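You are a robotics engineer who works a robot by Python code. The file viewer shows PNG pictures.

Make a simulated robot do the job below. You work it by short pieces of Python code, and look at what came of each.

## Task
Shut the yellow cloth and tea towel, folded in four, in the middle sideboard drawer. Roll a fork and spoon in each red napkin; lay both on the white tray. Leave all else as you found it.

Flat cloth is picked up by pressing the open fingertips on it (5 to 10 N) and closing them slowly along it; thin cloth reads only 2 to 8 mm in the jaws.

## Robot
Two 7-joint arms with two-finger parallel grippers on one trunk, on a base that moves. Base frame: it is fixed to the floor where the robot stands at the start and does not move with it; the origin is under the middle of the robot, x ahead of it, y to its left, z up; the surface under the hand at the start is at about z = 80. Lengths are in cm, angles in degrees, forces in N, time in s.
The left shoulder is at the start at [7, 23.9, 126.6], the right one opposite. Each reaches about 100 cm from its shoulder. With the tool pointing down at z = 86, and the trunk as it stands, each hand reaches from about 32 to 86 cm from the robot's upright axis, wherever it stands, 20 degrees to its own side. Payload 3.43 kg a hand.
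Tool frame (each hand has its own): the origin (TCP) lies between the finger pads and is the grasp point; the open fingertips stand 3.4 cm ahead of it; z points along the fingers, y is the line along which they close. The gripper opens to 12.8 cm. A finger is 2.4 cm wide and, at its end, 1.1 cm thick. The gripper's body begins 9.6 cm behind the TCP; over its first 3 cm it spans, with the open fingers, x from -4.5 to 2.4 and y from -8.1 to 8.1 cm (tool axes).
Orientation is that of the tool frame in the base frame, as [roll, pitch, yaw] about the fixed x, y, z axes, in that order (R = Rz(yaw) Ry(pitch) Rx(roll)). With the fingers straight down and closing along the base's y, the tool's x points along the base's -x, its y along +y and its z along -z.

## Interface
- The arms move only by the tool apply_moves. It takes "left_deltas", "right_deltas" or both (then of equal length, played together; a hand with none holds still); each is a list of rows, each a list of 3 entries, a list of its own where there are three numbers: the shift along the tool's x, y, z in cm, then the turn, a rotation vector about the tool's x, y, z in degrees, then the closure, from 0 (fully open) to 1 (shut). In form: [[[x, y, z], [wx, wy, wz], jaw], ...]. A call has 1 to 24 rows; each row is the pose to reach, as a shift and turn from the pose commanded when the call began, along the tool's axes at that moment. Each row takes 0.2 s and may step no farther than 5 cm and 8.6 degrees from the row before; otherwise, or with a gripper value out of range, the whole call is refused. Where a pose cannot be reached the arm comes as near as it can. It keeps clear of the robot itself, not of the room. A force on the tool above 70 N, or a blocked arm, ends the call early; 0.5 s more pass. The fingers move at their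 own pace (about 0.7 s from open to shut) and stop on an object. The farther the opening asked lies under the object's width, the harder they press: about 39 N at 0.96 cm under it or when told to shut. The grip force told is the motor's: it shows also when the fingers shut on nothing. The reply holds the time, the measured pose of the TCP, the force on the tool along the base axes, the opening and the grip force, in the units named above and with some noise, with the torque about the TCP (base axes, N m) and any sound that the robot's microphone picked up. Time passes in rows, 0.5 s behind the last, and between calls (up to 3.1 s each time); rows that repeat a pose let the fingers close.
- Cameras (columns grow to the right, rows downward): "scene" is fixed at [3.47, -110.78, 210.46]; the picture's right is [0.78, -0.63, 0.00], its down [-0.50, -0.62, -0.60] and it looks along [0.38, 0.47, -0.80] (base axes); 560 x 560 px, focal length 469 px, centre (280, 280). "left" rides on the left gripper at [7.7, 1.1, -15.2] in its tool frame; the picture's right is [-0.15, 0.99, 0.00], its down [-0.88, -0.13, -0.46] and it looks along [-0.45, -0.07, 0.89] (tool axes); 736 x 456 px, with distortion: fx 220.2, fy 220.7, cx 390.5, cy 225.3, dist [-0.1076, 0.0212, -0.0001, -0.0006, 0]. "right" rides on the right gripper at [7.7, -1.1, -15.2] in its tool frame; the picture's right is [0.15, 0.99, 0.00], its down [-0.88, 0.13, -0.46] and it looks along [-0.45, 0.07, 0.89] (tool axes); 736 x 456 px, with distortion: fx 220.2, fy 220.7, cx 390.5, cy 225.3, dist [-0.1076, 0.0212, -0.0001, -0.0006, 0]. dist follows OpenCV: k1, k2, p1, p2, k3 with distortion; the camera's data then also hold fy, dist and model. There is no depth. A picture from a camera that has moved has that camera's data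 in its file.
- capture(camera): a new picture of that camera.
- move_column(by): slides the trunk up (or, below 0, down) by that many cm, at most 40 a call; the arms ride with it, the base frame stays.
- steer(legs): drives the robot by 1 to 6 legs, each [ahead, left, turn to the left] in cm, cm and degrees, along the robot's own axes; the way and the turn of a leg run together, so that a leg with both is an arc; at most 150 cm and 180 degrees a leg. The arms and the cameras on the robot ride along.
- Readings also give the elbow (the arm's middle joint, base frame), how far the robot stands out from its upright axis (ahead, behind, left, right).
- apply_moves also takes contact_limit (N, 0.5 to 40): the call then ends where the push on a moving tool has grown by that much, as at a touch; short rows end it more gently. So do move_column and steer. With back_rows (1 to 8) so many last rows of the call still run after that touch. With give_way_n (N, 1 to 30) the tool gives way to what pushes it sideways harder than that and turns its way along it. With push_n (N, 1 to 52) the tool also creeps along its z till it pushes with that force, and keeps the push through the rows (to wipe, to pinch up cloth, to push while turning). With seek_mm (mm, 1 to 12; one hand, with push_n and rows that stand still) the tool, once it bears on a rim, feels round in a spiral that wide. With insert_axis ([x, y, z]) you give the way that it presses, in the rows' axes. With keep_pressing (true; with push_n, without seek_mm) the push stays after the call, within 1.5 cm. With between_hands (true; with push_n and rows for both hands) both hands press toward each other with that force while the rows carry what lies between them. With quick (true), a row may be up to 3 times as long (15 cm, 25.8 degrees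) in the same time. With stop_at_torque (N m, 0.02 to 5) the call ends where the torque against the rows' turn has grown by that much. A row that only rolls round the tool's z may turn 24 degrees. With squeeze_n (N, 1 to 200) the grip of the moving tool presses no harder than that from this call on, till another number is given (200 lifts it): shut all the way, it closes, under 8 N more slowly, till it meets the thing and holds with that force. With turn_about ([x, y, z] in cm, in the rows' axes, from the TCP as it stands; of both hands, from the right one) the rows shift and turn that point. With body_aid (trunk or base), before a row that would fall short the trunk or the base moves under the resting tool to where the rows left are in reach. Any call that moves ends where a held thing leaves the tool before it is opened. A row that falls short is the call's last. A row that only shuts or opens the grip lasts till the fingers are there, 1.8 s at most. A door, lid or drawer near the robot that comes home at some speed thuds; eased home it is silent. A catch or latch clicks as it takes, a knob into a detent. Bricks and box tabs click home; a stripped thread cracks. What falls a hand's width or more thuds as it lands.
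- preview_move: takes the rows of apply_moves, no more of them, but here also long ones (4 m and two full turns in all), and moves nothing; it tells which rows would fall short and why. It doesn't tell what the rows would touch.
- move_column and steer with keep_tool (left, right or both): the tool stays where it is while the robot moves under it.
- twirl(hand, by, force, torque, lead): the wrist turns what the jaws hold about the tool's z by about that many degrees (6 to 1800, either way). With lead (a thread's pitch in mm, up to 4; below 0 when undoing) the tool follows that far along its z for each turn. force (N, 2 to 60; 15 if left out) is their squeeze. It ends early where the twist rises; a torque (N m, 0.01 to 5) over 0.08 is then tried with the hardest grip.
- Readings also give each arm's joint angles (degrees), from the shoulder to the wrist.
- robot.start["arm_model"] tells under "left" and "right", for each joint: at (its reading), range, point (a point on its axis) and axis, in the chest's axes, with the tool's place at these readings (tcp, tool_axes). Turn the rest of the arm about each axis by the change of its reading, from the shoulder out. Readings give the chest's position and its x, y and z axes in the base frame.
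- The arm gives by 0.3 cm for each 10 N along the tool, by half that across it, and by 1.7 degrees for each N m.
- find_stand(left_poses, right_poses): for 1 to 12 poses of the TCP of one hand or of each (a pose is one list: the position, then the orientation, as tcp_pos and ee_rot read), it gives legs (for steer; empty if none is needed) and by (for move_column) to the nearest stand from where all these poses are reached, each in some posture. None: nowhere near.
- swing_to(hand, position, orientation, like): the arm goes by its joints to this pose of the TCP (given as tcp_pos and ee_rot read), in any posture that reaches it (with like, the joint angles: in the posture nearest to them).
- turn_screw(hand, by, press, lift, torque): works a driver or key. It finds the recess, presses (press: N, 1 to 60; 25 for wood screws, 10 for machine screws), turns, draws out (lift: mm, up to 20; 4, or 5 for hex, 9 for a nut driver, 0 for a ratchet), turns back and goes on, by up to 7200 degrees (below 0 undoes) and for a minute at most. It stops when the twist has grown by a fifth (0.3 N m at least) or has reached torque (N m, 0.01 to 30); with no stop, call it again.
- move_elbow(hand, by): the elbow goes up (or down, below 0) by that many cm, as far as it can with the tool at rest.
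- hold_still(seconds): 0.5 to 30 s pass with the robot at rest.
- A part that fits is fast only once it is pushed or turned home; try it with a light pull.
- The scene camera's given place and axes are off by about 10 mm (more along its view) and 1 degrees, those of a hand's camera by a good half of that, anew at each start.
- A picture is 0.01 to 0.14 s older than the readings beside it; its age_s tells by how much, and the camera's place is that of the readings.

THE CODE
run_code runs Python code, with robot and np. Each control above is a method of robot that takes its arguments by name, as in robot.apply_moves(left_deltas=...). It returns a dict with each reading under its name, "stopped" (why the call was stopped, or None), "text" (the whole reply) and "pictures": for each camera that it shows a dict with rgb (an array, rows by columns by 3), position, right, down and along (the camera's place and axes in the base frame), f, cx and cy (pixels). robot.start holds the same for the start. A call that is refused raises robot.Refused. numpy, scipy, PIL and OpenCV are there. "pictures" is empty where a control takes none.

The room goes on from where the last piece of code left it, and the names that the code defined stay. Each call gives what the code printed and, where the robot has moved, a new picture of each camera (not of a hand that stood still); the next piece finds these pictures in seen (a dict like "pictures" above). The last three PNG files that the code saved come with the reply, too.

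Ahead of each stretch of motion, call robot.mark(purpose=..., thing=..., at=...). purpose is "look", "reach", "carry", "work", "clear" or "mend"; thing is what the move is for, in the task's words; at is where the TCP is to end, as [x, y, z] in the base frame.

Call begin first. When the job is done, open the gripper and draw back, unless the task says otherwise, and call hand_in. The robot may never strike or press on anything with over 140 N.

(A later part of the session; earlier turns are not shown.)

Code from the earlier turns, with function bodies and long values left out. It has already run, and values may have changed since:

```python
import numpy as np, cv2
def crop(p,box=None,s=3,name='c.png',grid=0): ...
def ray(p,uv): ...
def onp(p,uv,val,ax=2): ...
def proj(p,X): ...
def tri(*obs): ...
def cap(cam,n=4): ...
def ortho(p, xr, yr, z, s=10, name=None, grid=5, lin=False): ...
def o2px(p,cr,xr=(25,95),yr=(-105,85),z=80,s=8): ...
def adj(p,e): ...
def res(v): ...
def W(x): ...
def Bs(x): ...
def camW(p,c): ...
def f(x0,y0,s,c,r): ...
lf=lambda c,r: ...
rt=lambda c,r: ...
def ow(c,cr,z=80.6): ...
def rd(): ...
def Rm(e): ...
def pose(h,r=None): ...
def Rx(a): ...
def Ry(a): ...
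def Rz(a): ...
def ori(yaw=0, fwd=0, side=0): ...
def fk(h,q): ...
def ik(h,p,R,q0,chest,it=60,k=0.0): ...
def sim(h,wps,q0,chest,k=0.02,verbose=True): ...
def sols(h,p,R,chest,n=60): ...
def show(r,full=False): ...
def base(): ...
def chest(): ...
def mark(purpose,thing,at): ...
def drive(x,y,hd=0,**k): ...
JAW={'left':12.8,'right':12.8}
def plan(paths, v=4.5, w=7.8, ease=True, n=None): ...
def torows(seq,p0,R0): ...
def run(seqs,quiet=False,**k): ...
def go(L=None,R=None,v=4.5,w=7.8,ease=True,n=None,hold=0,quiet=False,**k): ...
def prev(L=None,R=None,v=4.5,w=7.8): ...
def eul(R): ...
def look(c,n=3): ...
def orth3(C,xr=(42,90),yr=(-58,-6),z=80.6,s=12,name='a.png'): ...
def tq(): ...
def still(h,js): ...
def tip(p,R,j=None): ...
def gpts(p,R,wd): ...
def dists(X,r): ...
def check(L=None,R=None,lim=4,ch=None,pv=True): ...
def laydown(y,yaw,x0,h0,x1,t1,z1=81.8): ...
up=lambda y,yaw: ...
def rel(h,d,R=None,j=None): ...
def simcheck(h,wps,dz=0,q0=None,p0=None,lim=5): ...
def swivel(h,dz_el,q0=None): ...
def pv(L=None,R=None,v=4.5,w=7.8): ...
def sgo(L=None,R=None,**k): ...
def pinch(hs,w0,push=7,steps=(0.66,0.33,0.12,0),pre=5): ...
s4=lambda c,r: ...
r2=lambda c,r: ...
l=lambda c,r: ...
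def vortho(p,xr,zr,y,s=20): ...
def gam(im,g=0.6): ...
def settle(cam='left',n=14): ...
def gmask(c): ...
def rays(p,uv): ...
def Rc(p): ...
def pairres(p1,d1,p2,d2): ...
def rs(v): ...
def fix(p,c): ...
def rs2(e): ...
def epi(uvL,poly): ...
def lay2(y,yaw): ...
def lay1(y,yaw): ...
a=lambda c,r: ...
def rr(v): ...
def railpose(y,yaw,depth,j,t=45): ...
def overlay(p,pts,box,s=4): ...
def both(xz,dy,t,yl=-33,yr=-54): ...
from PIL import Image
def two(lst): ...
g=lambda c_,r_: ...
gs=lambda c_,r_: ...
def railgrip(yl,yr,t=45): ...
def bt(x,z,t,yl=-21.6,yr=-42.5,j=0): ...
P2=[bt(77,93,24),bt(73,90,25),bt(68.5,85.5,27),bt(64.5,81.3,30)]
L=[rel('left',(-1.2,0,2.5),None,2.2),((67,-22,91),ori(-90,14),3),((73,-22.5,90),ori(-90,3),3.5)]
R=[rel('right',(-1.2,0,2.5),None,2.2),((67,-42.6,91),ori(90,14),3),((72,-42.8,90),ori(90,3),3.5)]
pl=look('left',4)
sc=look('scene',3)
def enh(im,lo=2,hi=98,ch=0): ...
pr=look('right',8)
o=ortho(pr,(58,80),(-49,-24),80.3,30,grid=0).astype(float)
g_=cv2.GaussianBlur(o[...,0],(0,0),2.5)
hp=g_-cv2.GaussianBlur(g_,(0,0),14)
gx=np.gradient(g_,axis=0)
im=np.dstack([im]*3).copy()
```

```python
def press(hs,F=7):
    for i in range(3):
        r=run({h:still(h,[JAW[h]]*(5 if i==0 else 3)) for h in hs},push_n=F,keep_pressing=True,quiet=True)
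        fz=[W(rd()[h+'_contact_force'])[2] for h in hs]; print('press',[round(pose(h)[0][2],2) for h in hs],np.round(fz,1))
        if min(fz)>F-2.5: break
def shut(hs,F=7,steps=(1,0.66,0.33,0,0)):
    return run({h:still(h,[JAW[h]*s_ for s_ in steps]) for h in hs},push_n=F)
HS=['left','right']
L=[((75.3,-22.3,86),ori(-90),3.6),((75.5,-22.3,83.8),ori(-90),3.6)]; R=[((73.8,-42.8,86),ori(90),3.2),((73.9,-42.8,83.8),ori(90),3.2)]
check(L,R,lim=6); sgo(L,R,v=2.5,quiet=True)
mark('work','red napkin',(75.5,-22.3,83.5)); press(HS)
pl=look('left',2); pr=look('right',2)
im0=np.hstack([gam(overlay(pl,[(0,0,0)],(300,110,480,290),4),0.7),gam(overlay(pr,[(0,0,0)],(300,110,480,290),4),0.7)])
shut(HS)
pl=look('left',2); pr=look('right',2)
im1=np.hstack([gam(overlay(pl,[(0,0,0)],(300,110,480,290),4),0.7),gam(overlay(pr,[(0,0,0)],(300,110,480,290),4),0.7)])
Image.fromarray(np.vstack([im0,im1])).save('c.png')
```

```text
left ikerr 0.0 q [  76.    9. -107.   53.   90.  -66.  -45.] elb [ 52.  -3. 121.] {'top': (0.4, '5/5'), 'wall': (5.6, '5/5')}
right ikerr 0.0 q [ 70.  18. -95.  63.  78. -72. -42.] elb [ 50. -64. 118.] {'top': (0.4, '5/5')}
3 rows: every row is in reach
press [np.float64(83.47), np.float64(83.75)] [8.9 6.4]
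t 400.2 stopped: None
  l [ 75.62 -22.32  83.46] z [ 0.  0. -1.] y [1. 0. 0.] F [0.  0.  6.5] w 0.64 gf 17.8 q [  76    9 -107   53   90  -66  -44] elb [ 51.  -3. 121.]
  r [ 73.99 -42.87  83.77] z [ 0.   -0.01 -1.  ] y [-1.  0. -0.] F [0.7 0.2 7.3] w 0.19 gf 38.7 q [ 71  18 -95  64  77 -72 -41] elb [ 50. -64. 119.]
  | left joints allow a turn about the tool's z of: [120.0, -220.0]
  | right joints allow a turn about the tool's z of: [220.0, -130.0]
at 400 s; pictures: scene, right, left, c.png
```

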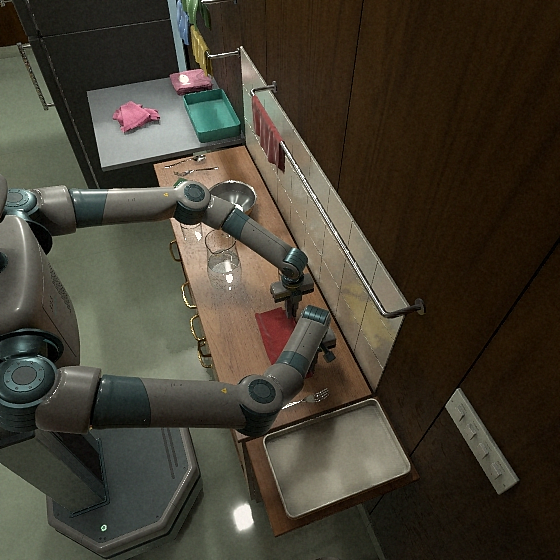

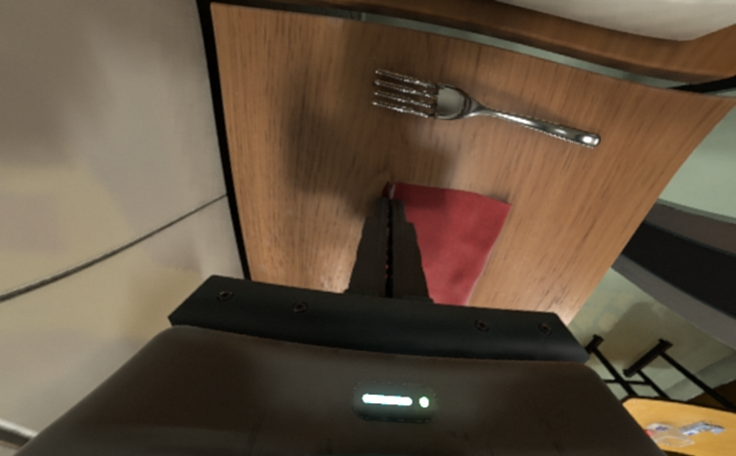

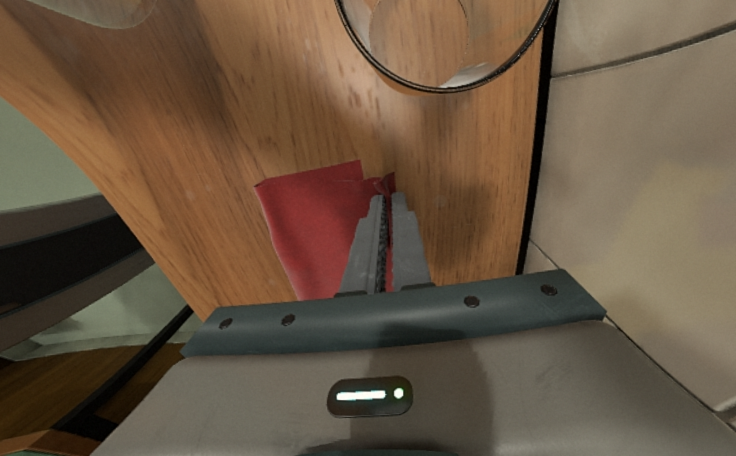

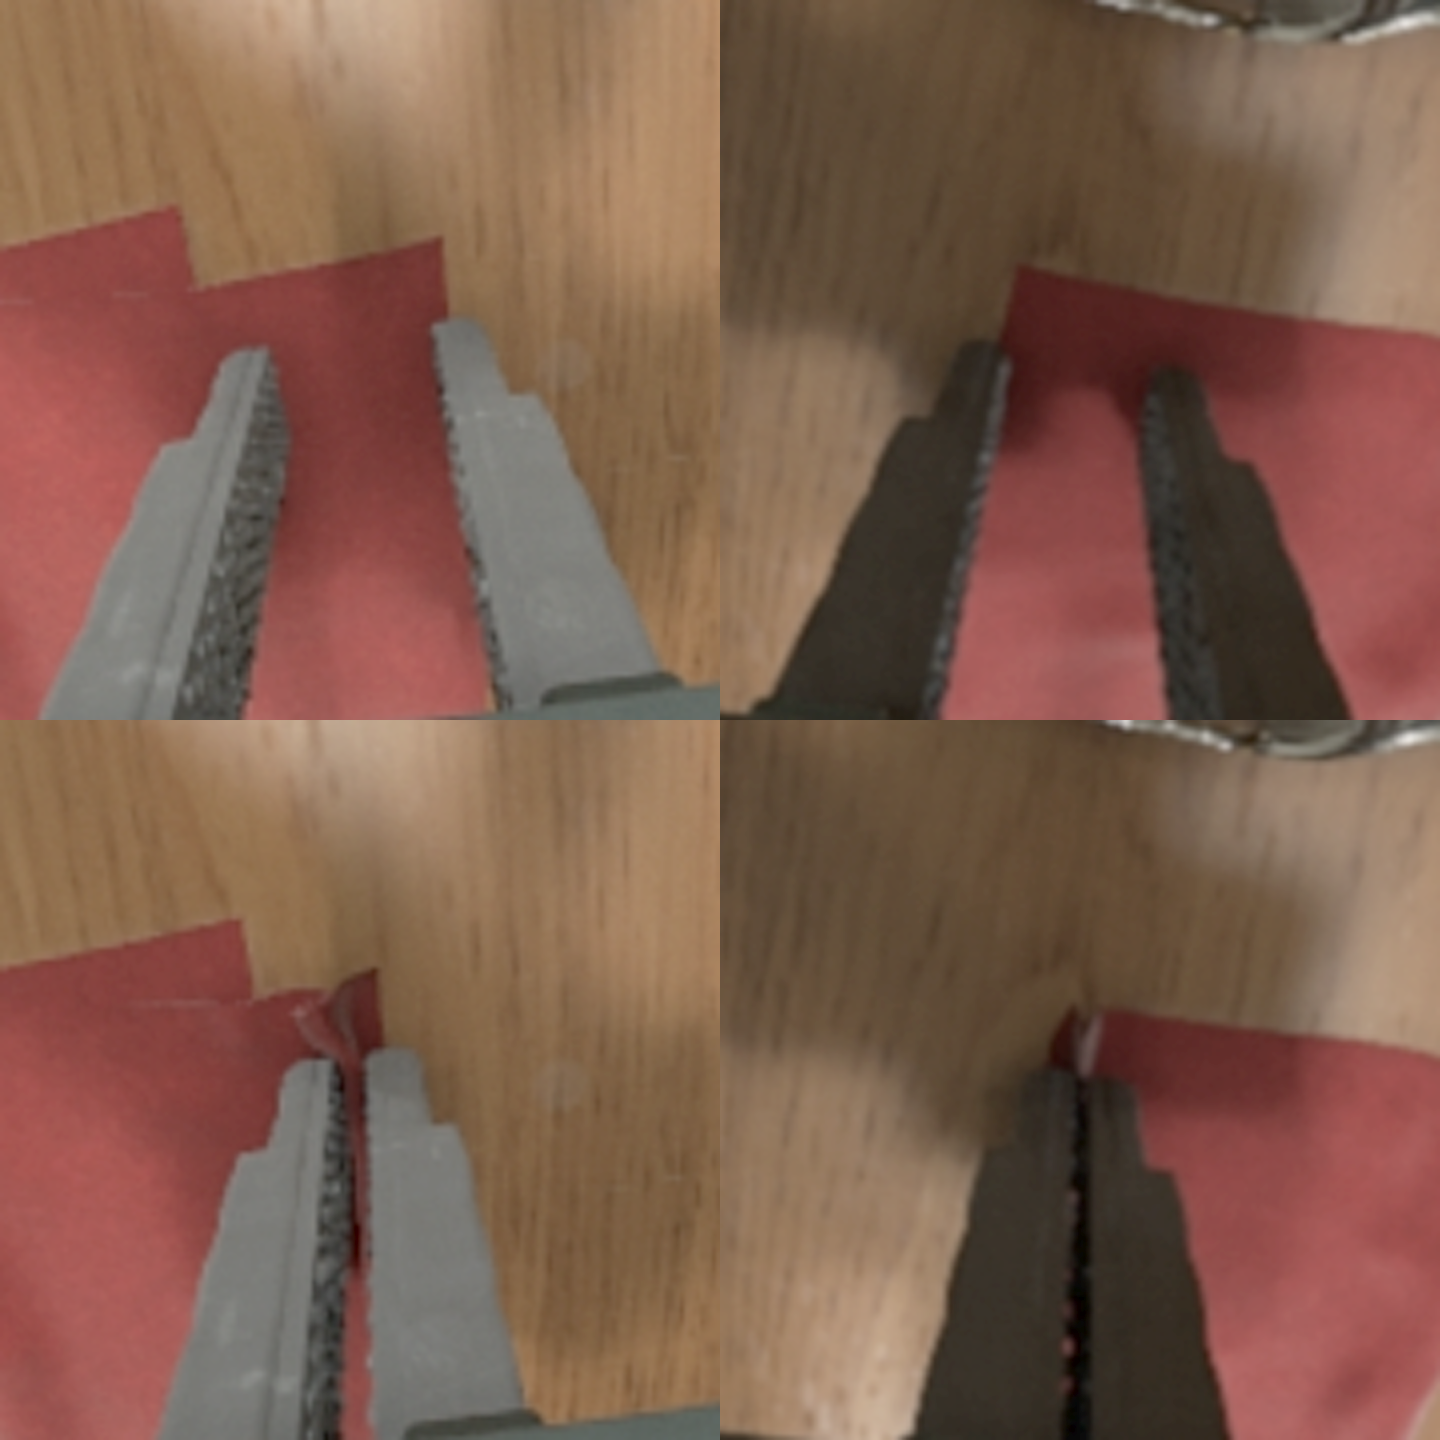

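```python
def b2(xl,xr,z,t,yl=-22.3,yr=-42.85,j=0): return tip((xl,yl,z),ori(-90,t),j),tip((xr,yr,z),ori(90,t),j)
mark('work','red napkin',(50,-22.3,84))
L,R=two([b2(75.4,73.9,82.5,2),b2(73,71.7,86.8,8)]); sgo(L,R,v=2,w=4)
pl=look('left',2); pr=look('right',2)
im1=np.hstack([gam(overlay(pl,[(0,0,0)],(270,90,480,290),3),0.7),gam(overlay(pr,[(0,0,0)],(300,90,510,290),3),0.7)])
Image.fromarray(im1).save('c.png')
```

```text
t 401.9 stopped: None
  l [ 72.38 -22.27  89.76] z [ 0.14  0.   -0.99] y [ 0.99 -0.    0.14] F [ 0.5 -1.   1. ] w 0.64 gf 16.5 q [  84   17 -111   79   79  -63  -24] elb [ 51.   4. 127.]
  r [ 71.13 -42.85  89.78] z [ 0.14  0.   -0.99] y [-0.99 -0.   -0.14] F [ 0.2  0.4 -0.7] w 0.19 gf 39.4 q [ 74  27 -95  86  69 -73 -26] elb [ 49. -70. 122.]
  | left joints allow a turn about the tool's z of: [140.0, -200.0]
  | right joints allow a turn about the tool's z of: [260.0, -150.0]
at 402 s; pictures: scene, right, left, c.png
```

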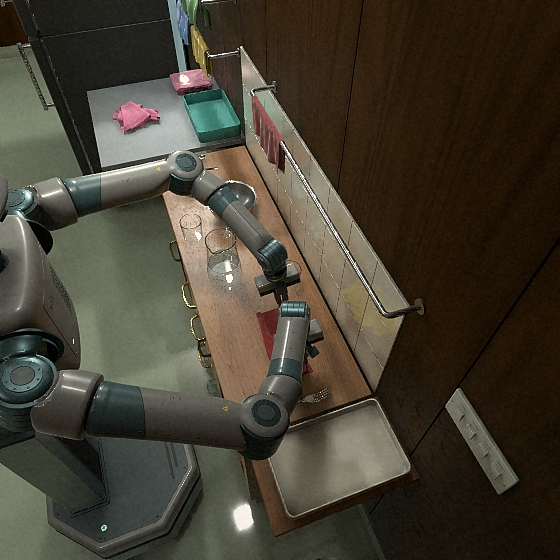

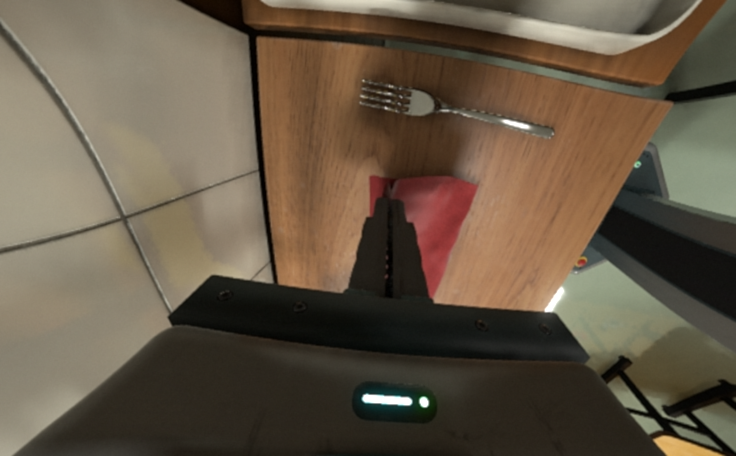

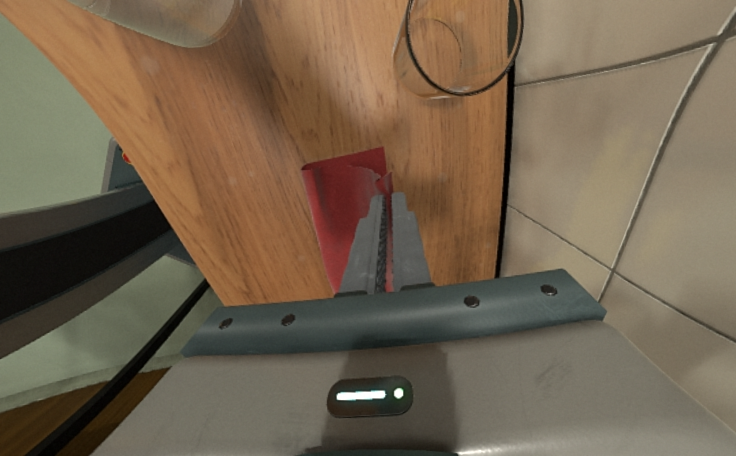

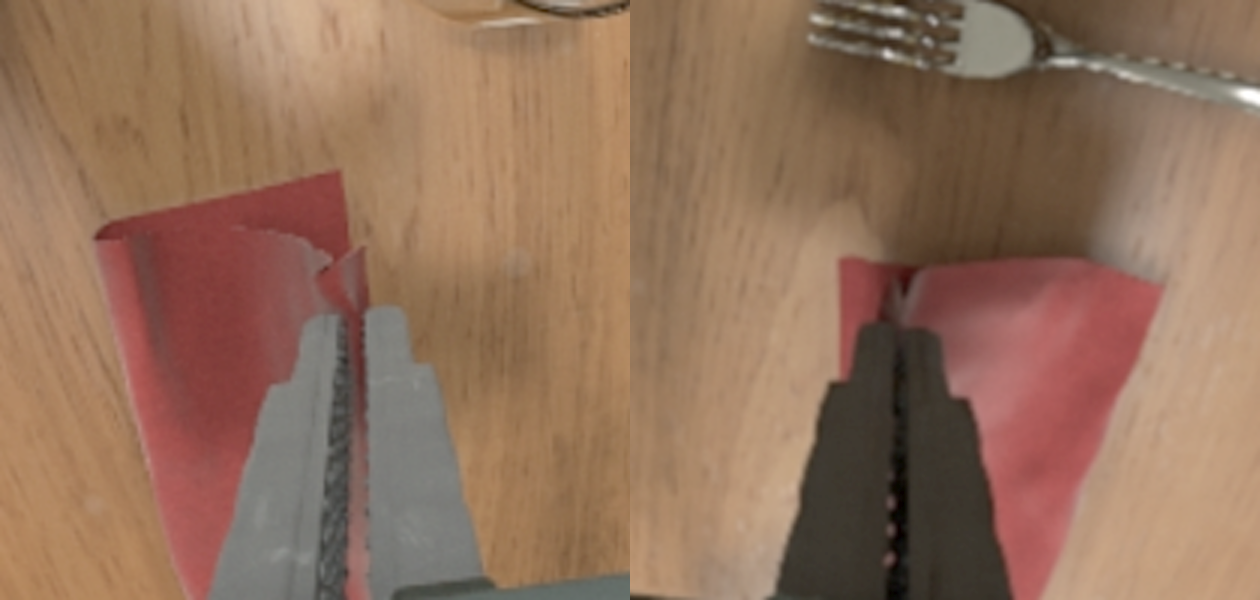

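```python
P=[b2(67,66.2,89.5,18),b2(60,59.7,88,32),b2(55,55,84.5,43),b2(52.6,52.7,81.7,50)]
L,R=two(P); check(L,R,lim=6); sgo(L,R,v=2.2,w=5)
pl=look('left',2); pr=look('right',2); sc=look('scene',3)
orth3({'l':pl,'r':pr,'s':sc},xr=(44,82),yr=(-52,-12),z=80.2,s=12)
```

```text
left ikerr 0.0 q [  66.   17. -131.  123.    1. -100.   39.] elb [ 47.   4. 114.] {'top': (0.9, '15/15')}
right ikerr 0.0 q [  53.   32. -116.  126.  -10.  -96.   22.] elb [ 41. -74. 109.] {'top': (0.9, '15/15')}
7 rows: every row is in reach
t 405.3 stopped: None
  l [ 49.97 -22.26  84.  ] z [ 0.76 -0.01 -0.65] y [ 0.65 -0.    0.76] F [1.2 0.3 0.5] w 0.19 gf 39.3 q [  64   20 -128  124   -1 -100   34] elb [ 46.   6. 112.]
  r [ 50.07 -42.94  83.94] z [ 0.76  0.   -0.65] y [-0.65 -0.   -0.76] F [-0.9 -1.1  1. ] w 0.19 gf 39.8 q [  53   32 -116  126  -10  -97   22] elb [ 41. -74. 109.]
  | left joints allow a turn about the tool's z of: [230.0, -240.0]
  | right joints allow a turn about the tool's z of: [250.0, -220.0]
at 405 s; pictures: scene, right, left, a.png
```

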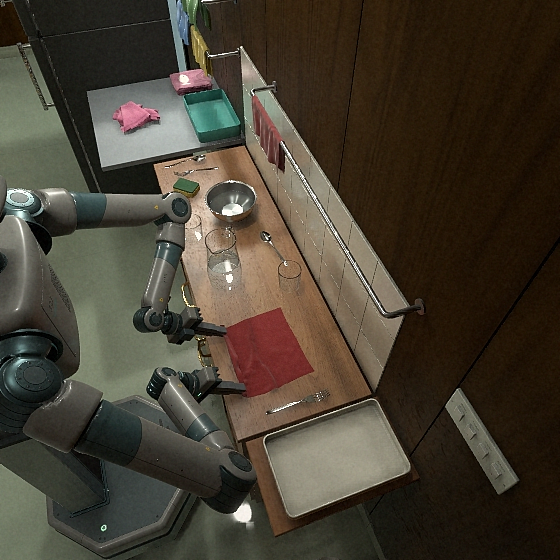

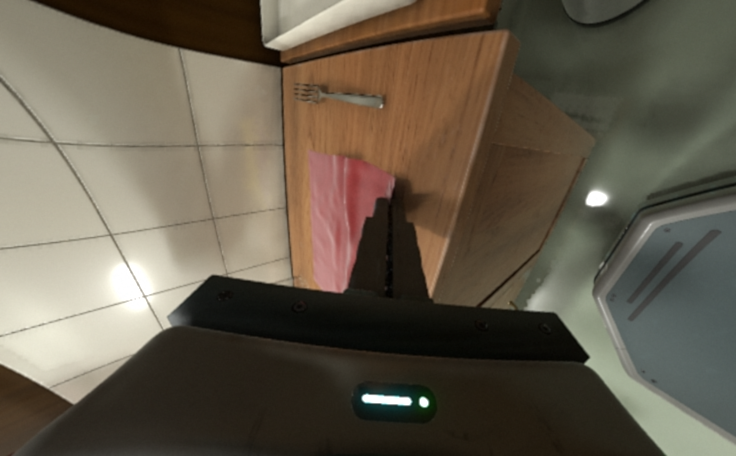

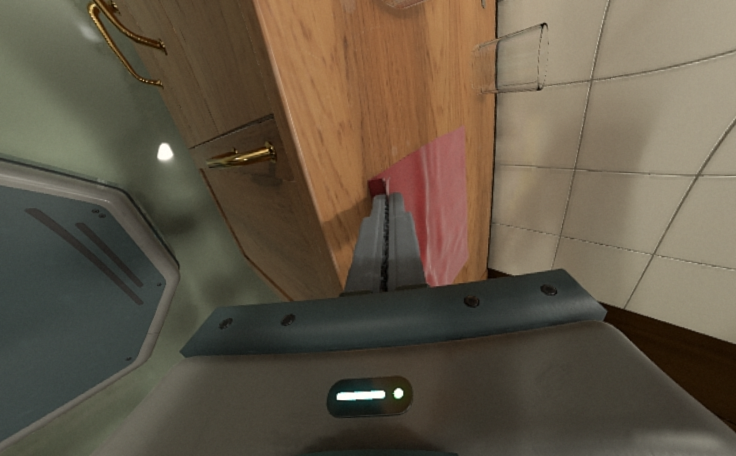

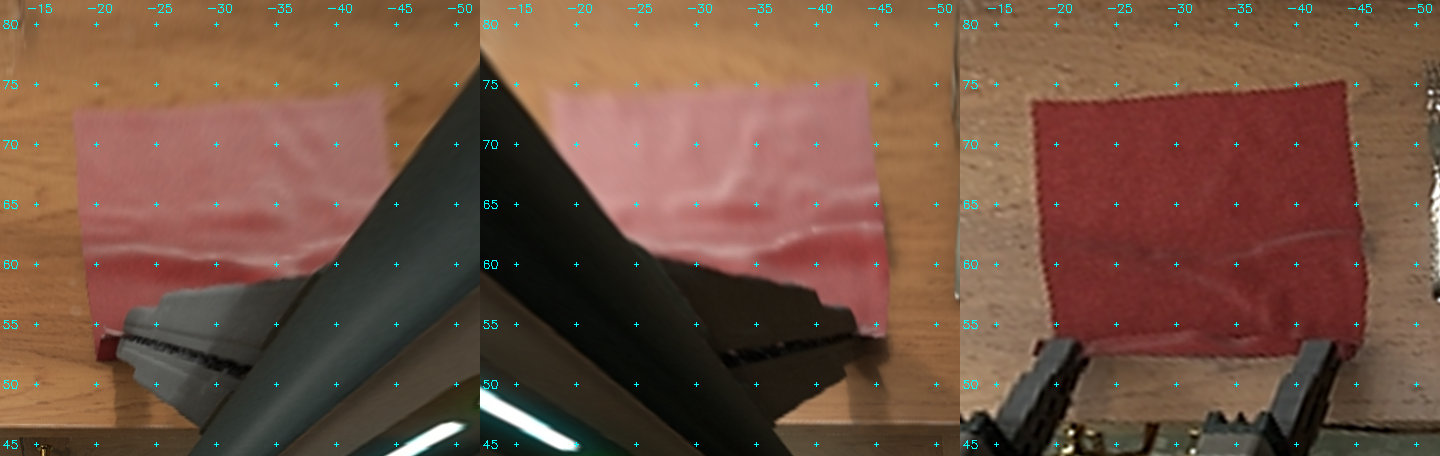

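```python
mark('clear','red napkin',(49,-22,92))
go([rel('left',(0,0,0.4),None,2.2)],[rel('right',(0,0,0.4),None,2.2)],n=3,quiet=True)
L=[rel('left',(-3.6,0,0.0),None,2.2),rel('left',(-3,0,6),ori(-90,42),2.5)]; R=[rel('right',(-3.6,0,0.0),None,2.2),rel('right',(-3,0,6),ori(90,42),2.5)]
check(L,R); sgo(L,R,v=2.0)
pl=look('left',3); pr=look('right',3); sc=look('scene',4)
orth3({'l':pl,'r':pr,'s':sc},xr=(44,82),yr=(-56,-14),z=80.2,s=12)
im1=np.hstack([gam(overlay(pl,[(0,0,0)],(290,90,500,290),3),0.7),gam(overlay(pr,[(0,0,0)],(280,90,490,290),3),0.7)])
Image.fromarray(im1).save('c.png')
```

```text
left ikerr 0.0 q [  68.   21. -121.  136.   12. -104.   32.] elb [ 47.   7. 115.] {'top': (0.5, '2/7')}
right ikerr 0.0 q [  57.   33. -110.  139.    4. -104.   18.] elb [ 42. -75. 111.] {'top': (0.5, '2/7')}
4 rows: every row is in reach
t 408.8 stopped: None
  l [ 47.04 -22.3   90.32] z [ 0.67  0.   -0.74] y [ 0.74 -0.    0.67] F [1.5 0.3 0.6] w 2.5 gf 0.1 q [  65   22 -118  136   10 -106   28] elb [ 46.   7. 114.]
  r [ 47.09 -42.95  90.32] z [ 0.67  0.   -0.74] y [-0.74 -0.   -0.67] F [-0.9 -1.1  0.4] w 2.5 gf 0.0 q [  57   33 -110  139    3 -104   18] elb [ 42. -75. 111.]
  | left joints allow a turn about the tool's z of: [230.0, -250.0]
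  | right joints allow a turn about the tool's z of: [250.0, -230.0]
at 409 s; pictures: scene, right, left, a.png, c.png
```

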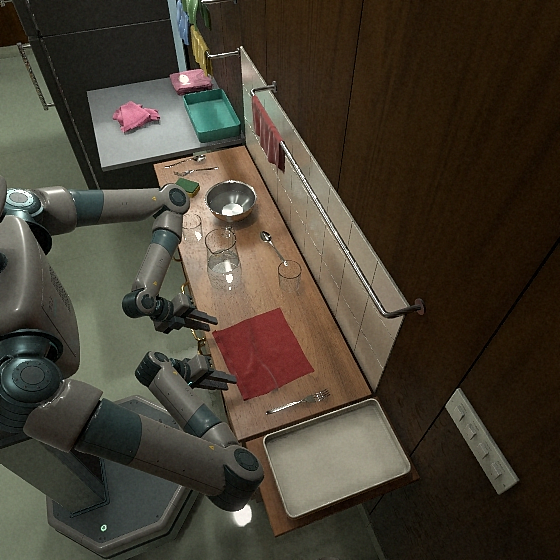

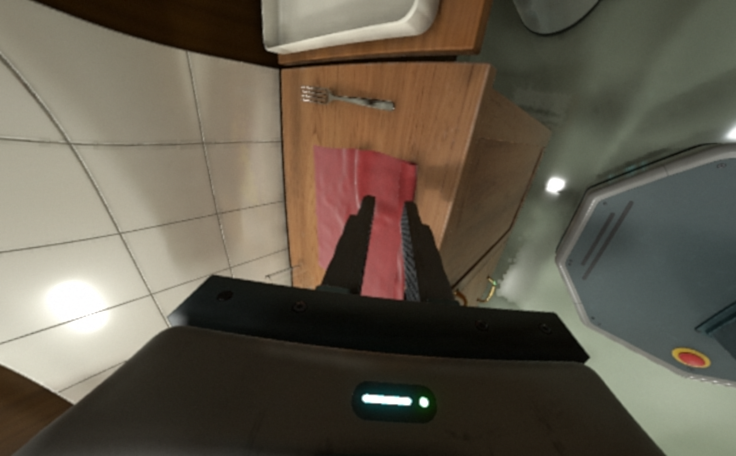

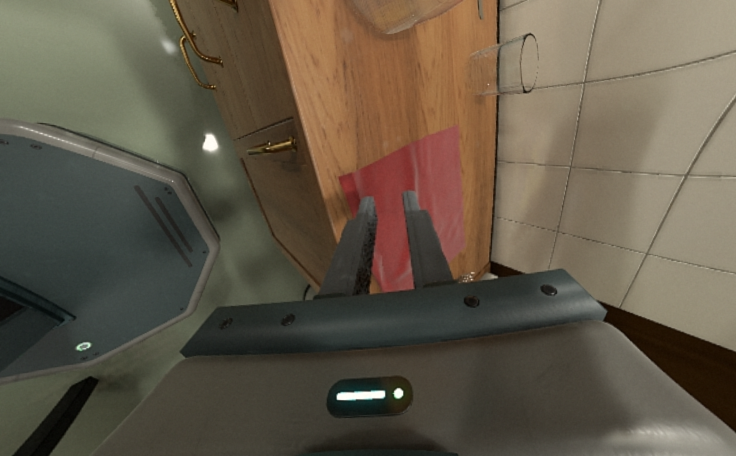

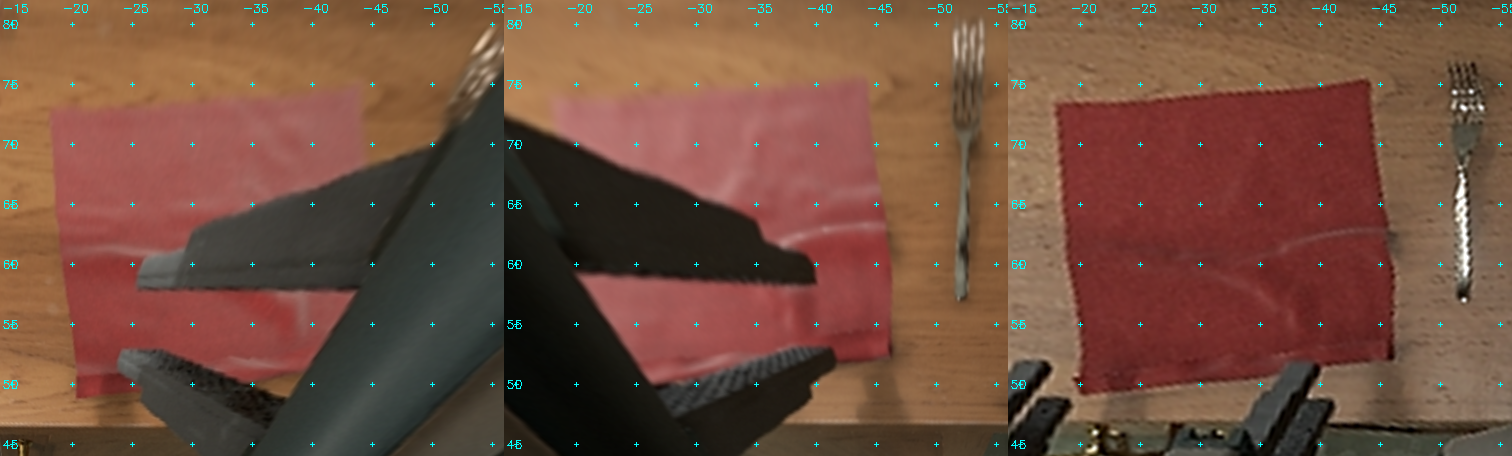

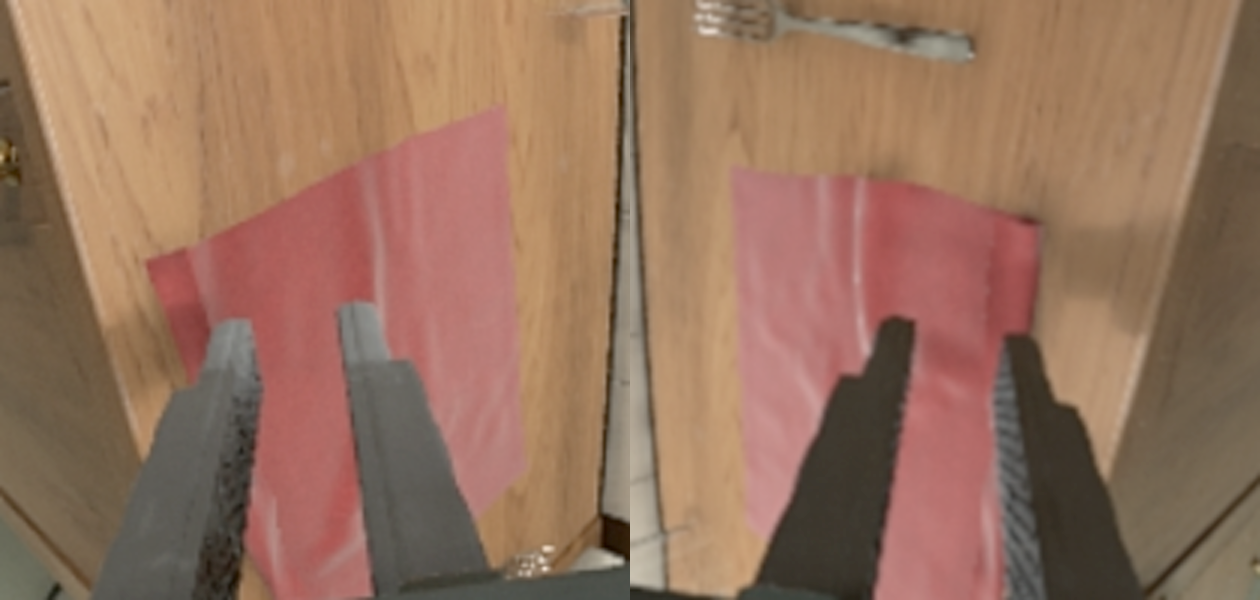

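```python
for nm,uv in [('sc',None)]: pass
ortho(sc,(68,90),(-8,24),80.6,24,'a.png')
Lp=[((58,-20,100),ori(-90,28),3),((71,-12,105),ori(-90,16),3),((77,2,100),ori(-90,12),3),((78.2,6,92),ori(-90,12),3)]
Rp=[((53,-45,95),ori(70,28),3),((60,-49,97),ori(35,12),3),((65,-51.5,94),ori(8,2),3),((66,-51.9,90),ori(0),3)]
check(Lp,Rp,lim=8)
q=swivel('left',10); simcheck('left',Lp,q0=q,lim=8)
```

```text
left ikerr 0.0 q [ 78.  40. -97.  70.  80. -63. -58.] elb [ 44.  19. 125.] {'top': (6.9, '1/31'), 'jug': (2.6, '31/31'), 'rail': (5.4, '26/31'), 'nap1': (1.7, '29/31'), 'jughandle': (1.6, '30/31'), 'wall': (5.1, '31/31')}
right ikerr 0.0 q [ 60.  36. -73.  91.  66. -89.  53.] elb [ 43. -77. 115.] {'top': (6.5, '1/31'), 'tray': (4.4, '31/31'), 'side': (6.8, '31/31')}
16 rows: every row is in reach
l [ 58. -20. 100.] err 0.0 q [ 104.   22. -129.  127.   50.  -65.   28.] elb [ 50.   7. 141.] {'top': 7.0}
l [ 71. -12. 105.] err 0.0 q [ 111.   28. -131.  100.   88.  -51.  -20.] elb [ 47.  11. 145.] {'jug': 7.2}
l [ 77.   2. 100.] err 0.0 q [ 103.   35. -130.   79.   99.  -51.  -50.] elb [ 46.  17. 139.] {'jug': 5.8, 'nap1': 2.3, 'jughandle': 6.6, 'rail': 5.4, 'wall': 6.3}
l [78.  6. 92.] err 0.0 q [  93.   35. -129.   70.  100.  -46.  -58.] elb [ 46.  16. 133.] {'jug': 2.5, 'jughandle': 1.5, 'wall': 5.1, 'rail': 5.6, 'nap1': 1.9}
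at 409 s; pictures: scene, a.png
```

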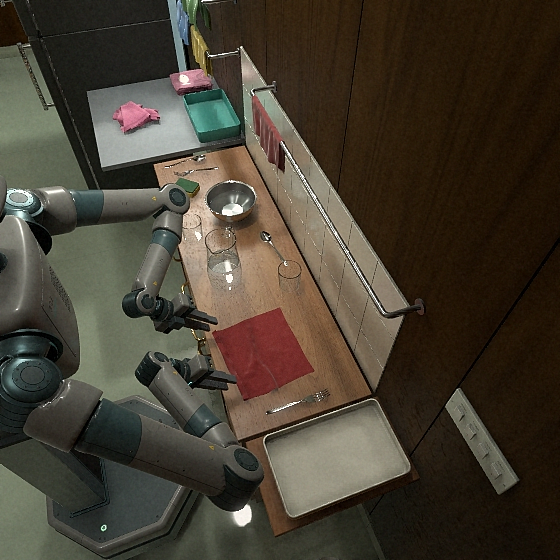

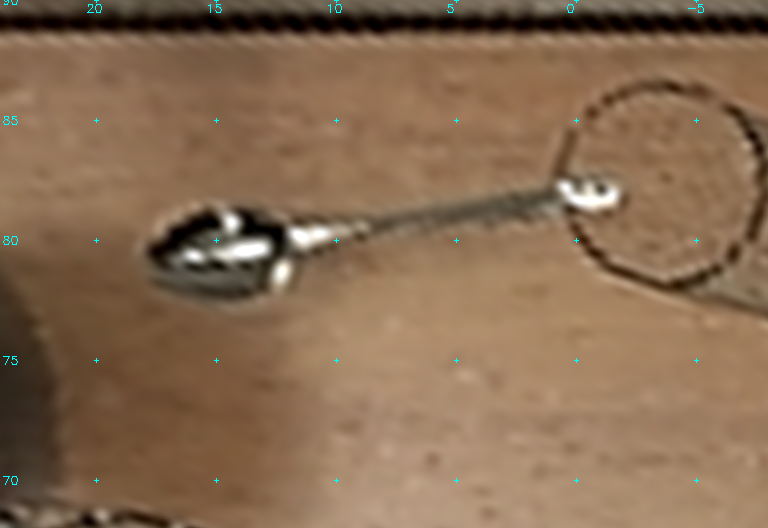

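```python
RS=ori(-81.7,6)
Lp=[((58,-21,100),ori(-90,26),3),((71,-13,103),ori(-88,10),3),((76,1,97.5),ori(-84,6),3),((79.4,6.8,88.5),RS,3)]
Rp=[((53,-45,95),ori(70,28),3),((60,-49,96),ori(35,12),3),((65,-51.5,93),ori(8,2),3),((66,-51.9,88.5),ori(0),3)]
check(Lp,Rp,lim=8)
simcheck('left',Lp+[((80.3,7,83.6),RS,3)],lim=8)
```

```text
left ikerr 0.0 q [ 75.  34. -94.  54.  85. -66. -60.] elb [ 46.  15. 122.] {'top': (4.8, '32/32'), 'jug': (3.9, '28/32'), 'rail': (5.4, '25/32'), 'nap1': (-0.4, '29/32'), 'jughandle': (2.0, '30/32'), 'glassB': (7.6, '24/32'), 'wall': (2.2, '32/32')}
right ikerr 0.0 q [ 59.  36. -73.  90.  65. -88.  52.] elb [ 43. -77. 115.] {'top': (5.1, '32/32'), 'tray': (3.7, '32/32'), 'side': (5.4, '32/32')}
16 rows: every row is in reach
l [ 58. -21. 100.] err 0.0 q [  82.   30. -101.  125.   50.  -86.    9.] elb [ 48.  12. 126.] {'top': 7.0}
l [ 71. -13. 103.] err 0.0 q [ 87.  33. -96.  94.  78. -78. -26.] elb [ 48.  14. 130.] {'jug': 7.8}
l [76.  1. 98.] err 0.0 q [ 83.  38. -96.  75.  83. -74. -47.] elb [ 45.  18. 128.] {'jug': 5.2, 'rail': 5.5, 'nap1': 1.6, 'glassB': 7.0, 'jughandle': 5.4, 'wall': 5.7}
l [79.  7. 88.] err 0.0 q [ 75.  34. -95.  54.  85. -66. -60.] elb [ 46.  15. 123.] {'jug': 3.7, 'jughandle': 1.5, 'wall': 2.2, 'rail': 5.8, 'nap1': -0.2, 'top': 4.8}
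l [80.  7. 84.] err 0.0 q [ 71.  29. -94.  43.  86. -63. -67.] elb [ 47.  12. 119.] {'jug': 5.4, 'jughandle': 2.9, 'wall': 1.3, 'top': -0.1, 'nap1': 2.0}
at 409 s; pictures: scene
```

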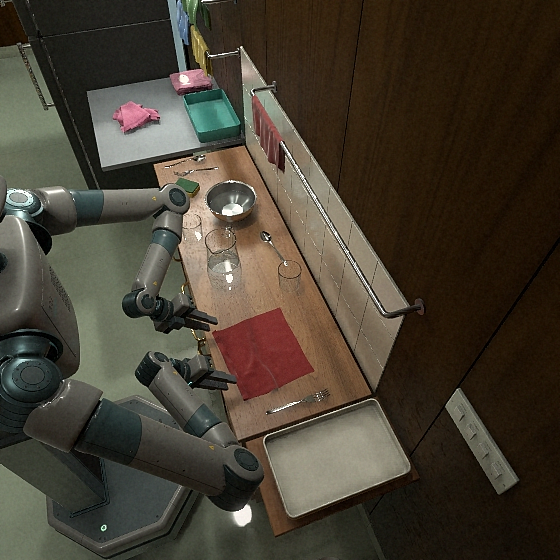

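```python
RS=ori(-81.7,8)
Lp=[((58,-22,99),ori(-90,26),3),((72,-16,99),ori(-88,11),3),((78.7,-4,95.5),ori(-84,8),3),((79.9,6.0,87.5),RS,3)]
Rp=[((53,-45,95),ori(70,28),3),((60,-49,96),ori(35,12),3),((65,-51.3,93),ori(8,2),3),((66,-51.7,88),ori(0),3)]
mark('reach','spoon',(80.3,7,83.7))
show(robot.move_elbow(hand='left',by=7))
check(Lp,Rp,lim=8)
```

```text
t 409.9 stopped: None
  l [ 47.02 -22.34  90.3 ] z [ 0.67  0.   -0.74] y [ 0.74 -0.    0.67] F [1.8 0.8 0.9] w 2.5 gf 0.0 q [  76   15 -131  136   16 -102   44] elb [ 50.   2. 120.]
  r [ 47.07 -42.97  90.31] z [ 0.67  0.   -0.74] y [-0.74 -0.   -0.67] F [-1.2 -1.5  0.4] w 2.5 gf 0.1 q [  57   33 -111  139    3 -104   19] elb [ 42. -75. 111.]
left ikerr 0.0 q [  81.   32. -112.   54.   96.  -56.  -59.] elb [ 47.  14. 125.] {'top': (3.8, '32/32'), 'glassB': (2.6, '25/32'), 'jug': (4.2, '26/32'), 'wall': (2.1, '32/32'), 'rail': (5.7, '24/32'), 'nap1': (-0.3, '28/32'), 'jughandle': (2.5, '31/32')}
right ikerr 0.0 q [ 59.  35. -73.  90.  65. -88.  52.] elb [ 43. -76. 114.] {'top': (4.6, '32/32'), 'tray': (3.7, '32/32'), 'side': (5.1, '32/32')}
16 rows: every row is in reach
at 410 s; pictures: scene
```

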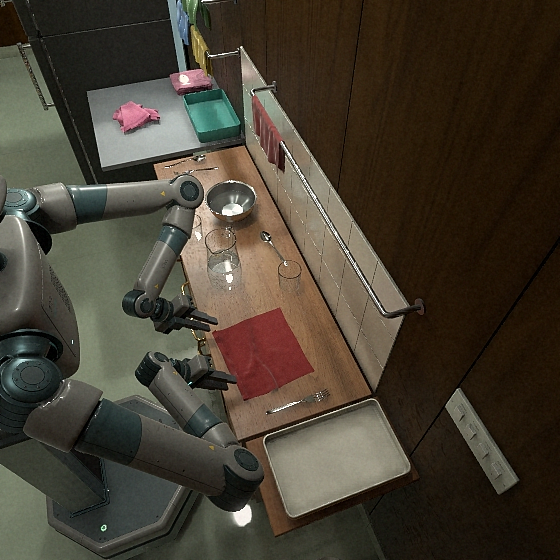

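```python
Lp=[((58,-22,99),ori(-90,26),3),((72,-16,99),ori(-88,11),3),((77.8,-5,95.8),ori(-85,8),3),((78.8,0.5,90),ori(-83,8),3),((79.9,6.3,87),RS,3)]
Rp=[((53,-45,95),ori(70,28),3),((60,-49,96),ori(35,12),3),((64,-51,93),ori(14,4),3),((65.5,-51.5,90),ori(4,1),3),((66,-51.7,87.5),ori(0),3)]
check(Lp,Rp,lim=8); sgo(Lp,Rp,v=4)
pl=look('left',3); pr=look('right',3)
Image.fromarray(np.hstack([ortho(pl,(68,90),(-4,22),80.8,28),ortho(pr,(55,77),(-60,-44),80.8,28)])).save('a.png')
```

```text
left ikerr 0.0 q [  80.   32. -112.   54.   96.  -56.  -60.] elb [ 47.  14. 125.] {'top': (3.3, '32/32'), 'glassB': (2.4, '25/32'), 'jug': (3.2, '26/32'), 'wall': (2.1, '32/32'), 'rail': (6.0, '23/32'), 'nap1': (1.8, '28/32'), 'jughandle': (1.9, '30/32')}
right ikerr 0.0 q [ 58.  35. -73.  89.  65. -87.  52.] elb [ 43. -76. 114.] {'top': (4.1, '32/32'), 'tray': (3.7, '31/32'), 'side': (4.7, '32/32')}
16 rows: every row is in reach
t 414.5 stopped: None
  l [79.85  6.49 86.95] z [ 0.13  0.   -0.99] y [0.98 0.15 0.13] F [ 0.1 -0.2  1. ] w 2.78 gf 0.1 q [  81   33 -112   56   95  -56  -58] elb [ 47.  15. 125.]
  r [ 66.   -51.65  87.49] z [-0.01 -0.01 -1.  ] y [-0.    1.   -0.01] F [-0.1 -0.9  0.5] w 2.78 gf 0.0 q [ 58  35 -72  90  64 -88  52] elb [ 43. -76. 114.]
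  | left joints allow a turn about the tool's z of: [110.0, -230.0]
  | right joints allow a turn about the tool's z of: [140.0, -230.0]
at 415 s; pictures: scene, right, left, a.png
```

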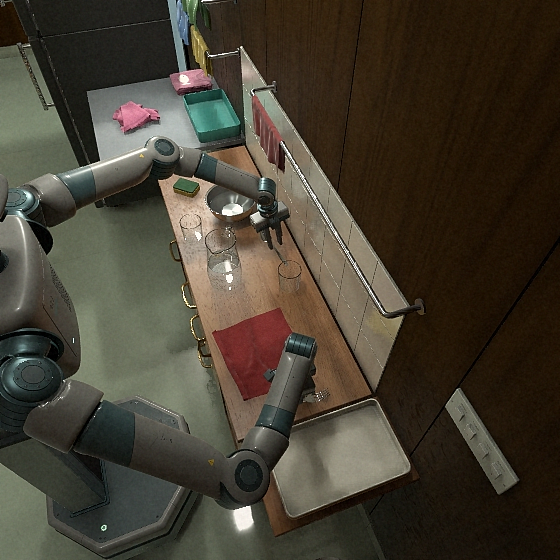

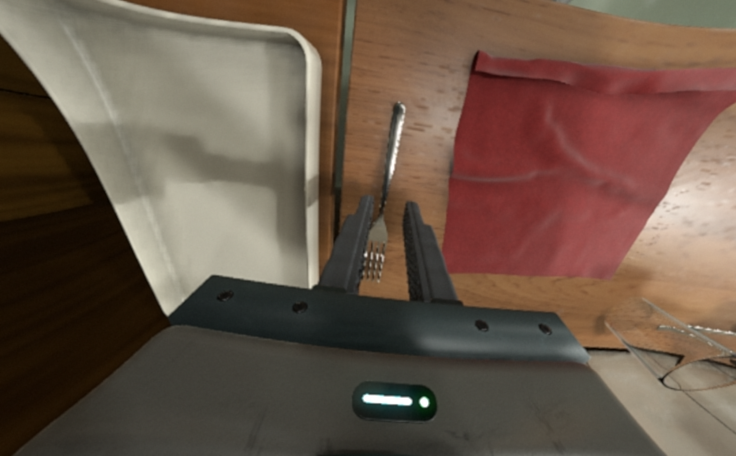

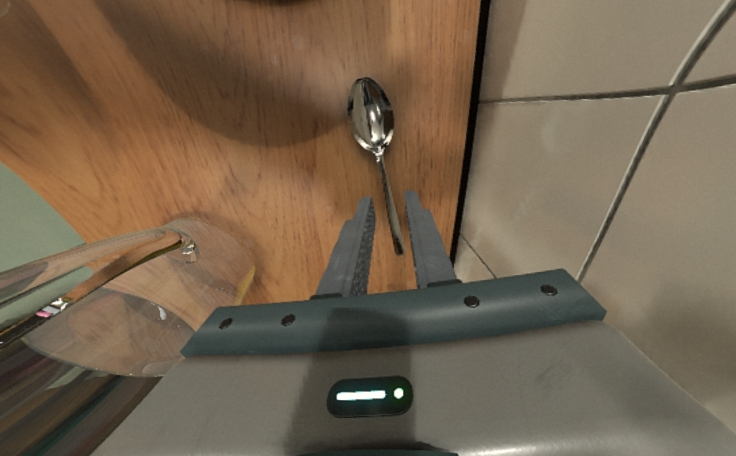

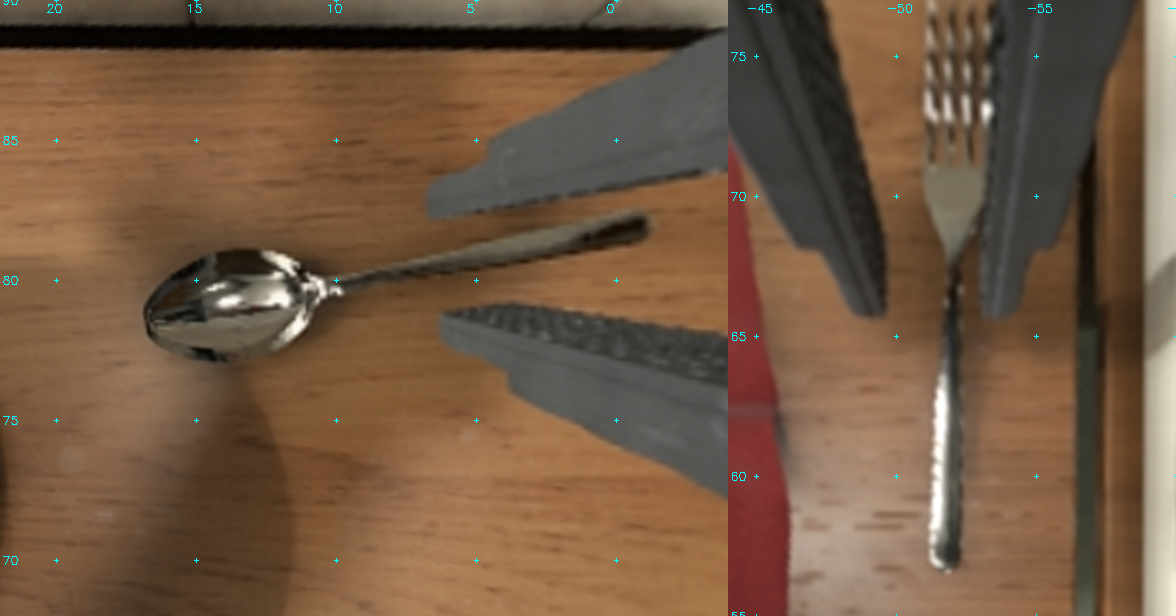

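```python
RS=ori(-79.5,8); RF=ori(-1.5)
L=[tip((80.3,7.4,80.42),RS,2.8)]; R=[((66,-51.93,83.8),RF,2.8)]
check(L,R,lim=4); mark('reach','fork and spoon',L[0][0]); go(L,R,v=1.2,contact_limit=5)
run({h:still(h,[0]) for h in HS})
pl=look('left',2); pr=look('right',2)
im1=np.hstack([overlay(pl,[(0,0,0)],(300,40,480,290),3),overlay(pr,[(0,0,0)],(300,40,480,290),3)])
Image.fromarray(im1).save('c.png')
```

```text
left ikerr 0.0 q [  77.   31. -111.   50.   97.  -54.  -60.] elb [ 47.  13. 123.] {'jughandle': (2.8, '1/3'), 'wall': (2.0, '1/3'), 'top': (0.0, '3/3')}
right ikerr 0.0 q [ 55.  34. -73.  86.  62. -84.  51.] elb [ 42. -76. 112.] {'top': (0.4, '3/3'), 'tray': (3.0, '3/3'), 'side': (2.5, '3/3')}
1 rows: every row is in reach
t 416.5 stopped: None
  l [79.82  7.29 83.81] z [ 0.14 -0.   -0.99] y [0.97 0.18 0.14] F [ 0.6 -0.8  1.5] w 2.78 gf 0.1 q [  77   32 -110   51   96  -54  -60] elb [ 47.  14. 123.]
  r [ 65.99 -51.97  83.8 ] z [ 0.  0. -1.] y [0.03 1.   0.  ] F [ 0.2 -0.5  0.5] w 2.78 gf 0.0 q [ 55  35 -73  87  62 -85  52] elb [ 42. -76. 112.]
  | left joints allow a turn about the tool's z of: [110.0, -240.0]
  | right joints allow a turn about the tool's z of: [180.0, -230.0]
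t 417.1 stopped: None
  l [79.87  7.37 83.79] z [ 0.14 -0.   -0.99] y [0.97 0.18 0.14] F [-0.1 -0.9  1.9] w 0.64 gf 38.9 q [  77   32 -110   51   96  -54  -60] elb [ 47.  14. 123.]
  r [ 65.97 -51.93  83.77] z [ 0.01 -0.   -1.  ] y [ 0.03  1.   -0.  ] F [ 0.  -0.4  0.7] w 0.64 gf 38.6 q [ 55  35 -73  88  61 -84  52] elb [ 42. -76. 112.]
  | left joints allow a turn about the tool's z of: [110.0, -240.0]
  | right joints allow a turn about the tool's z of: [180.0, -230.0]
at 417 s; pictures: scene, right, left, c.png
```

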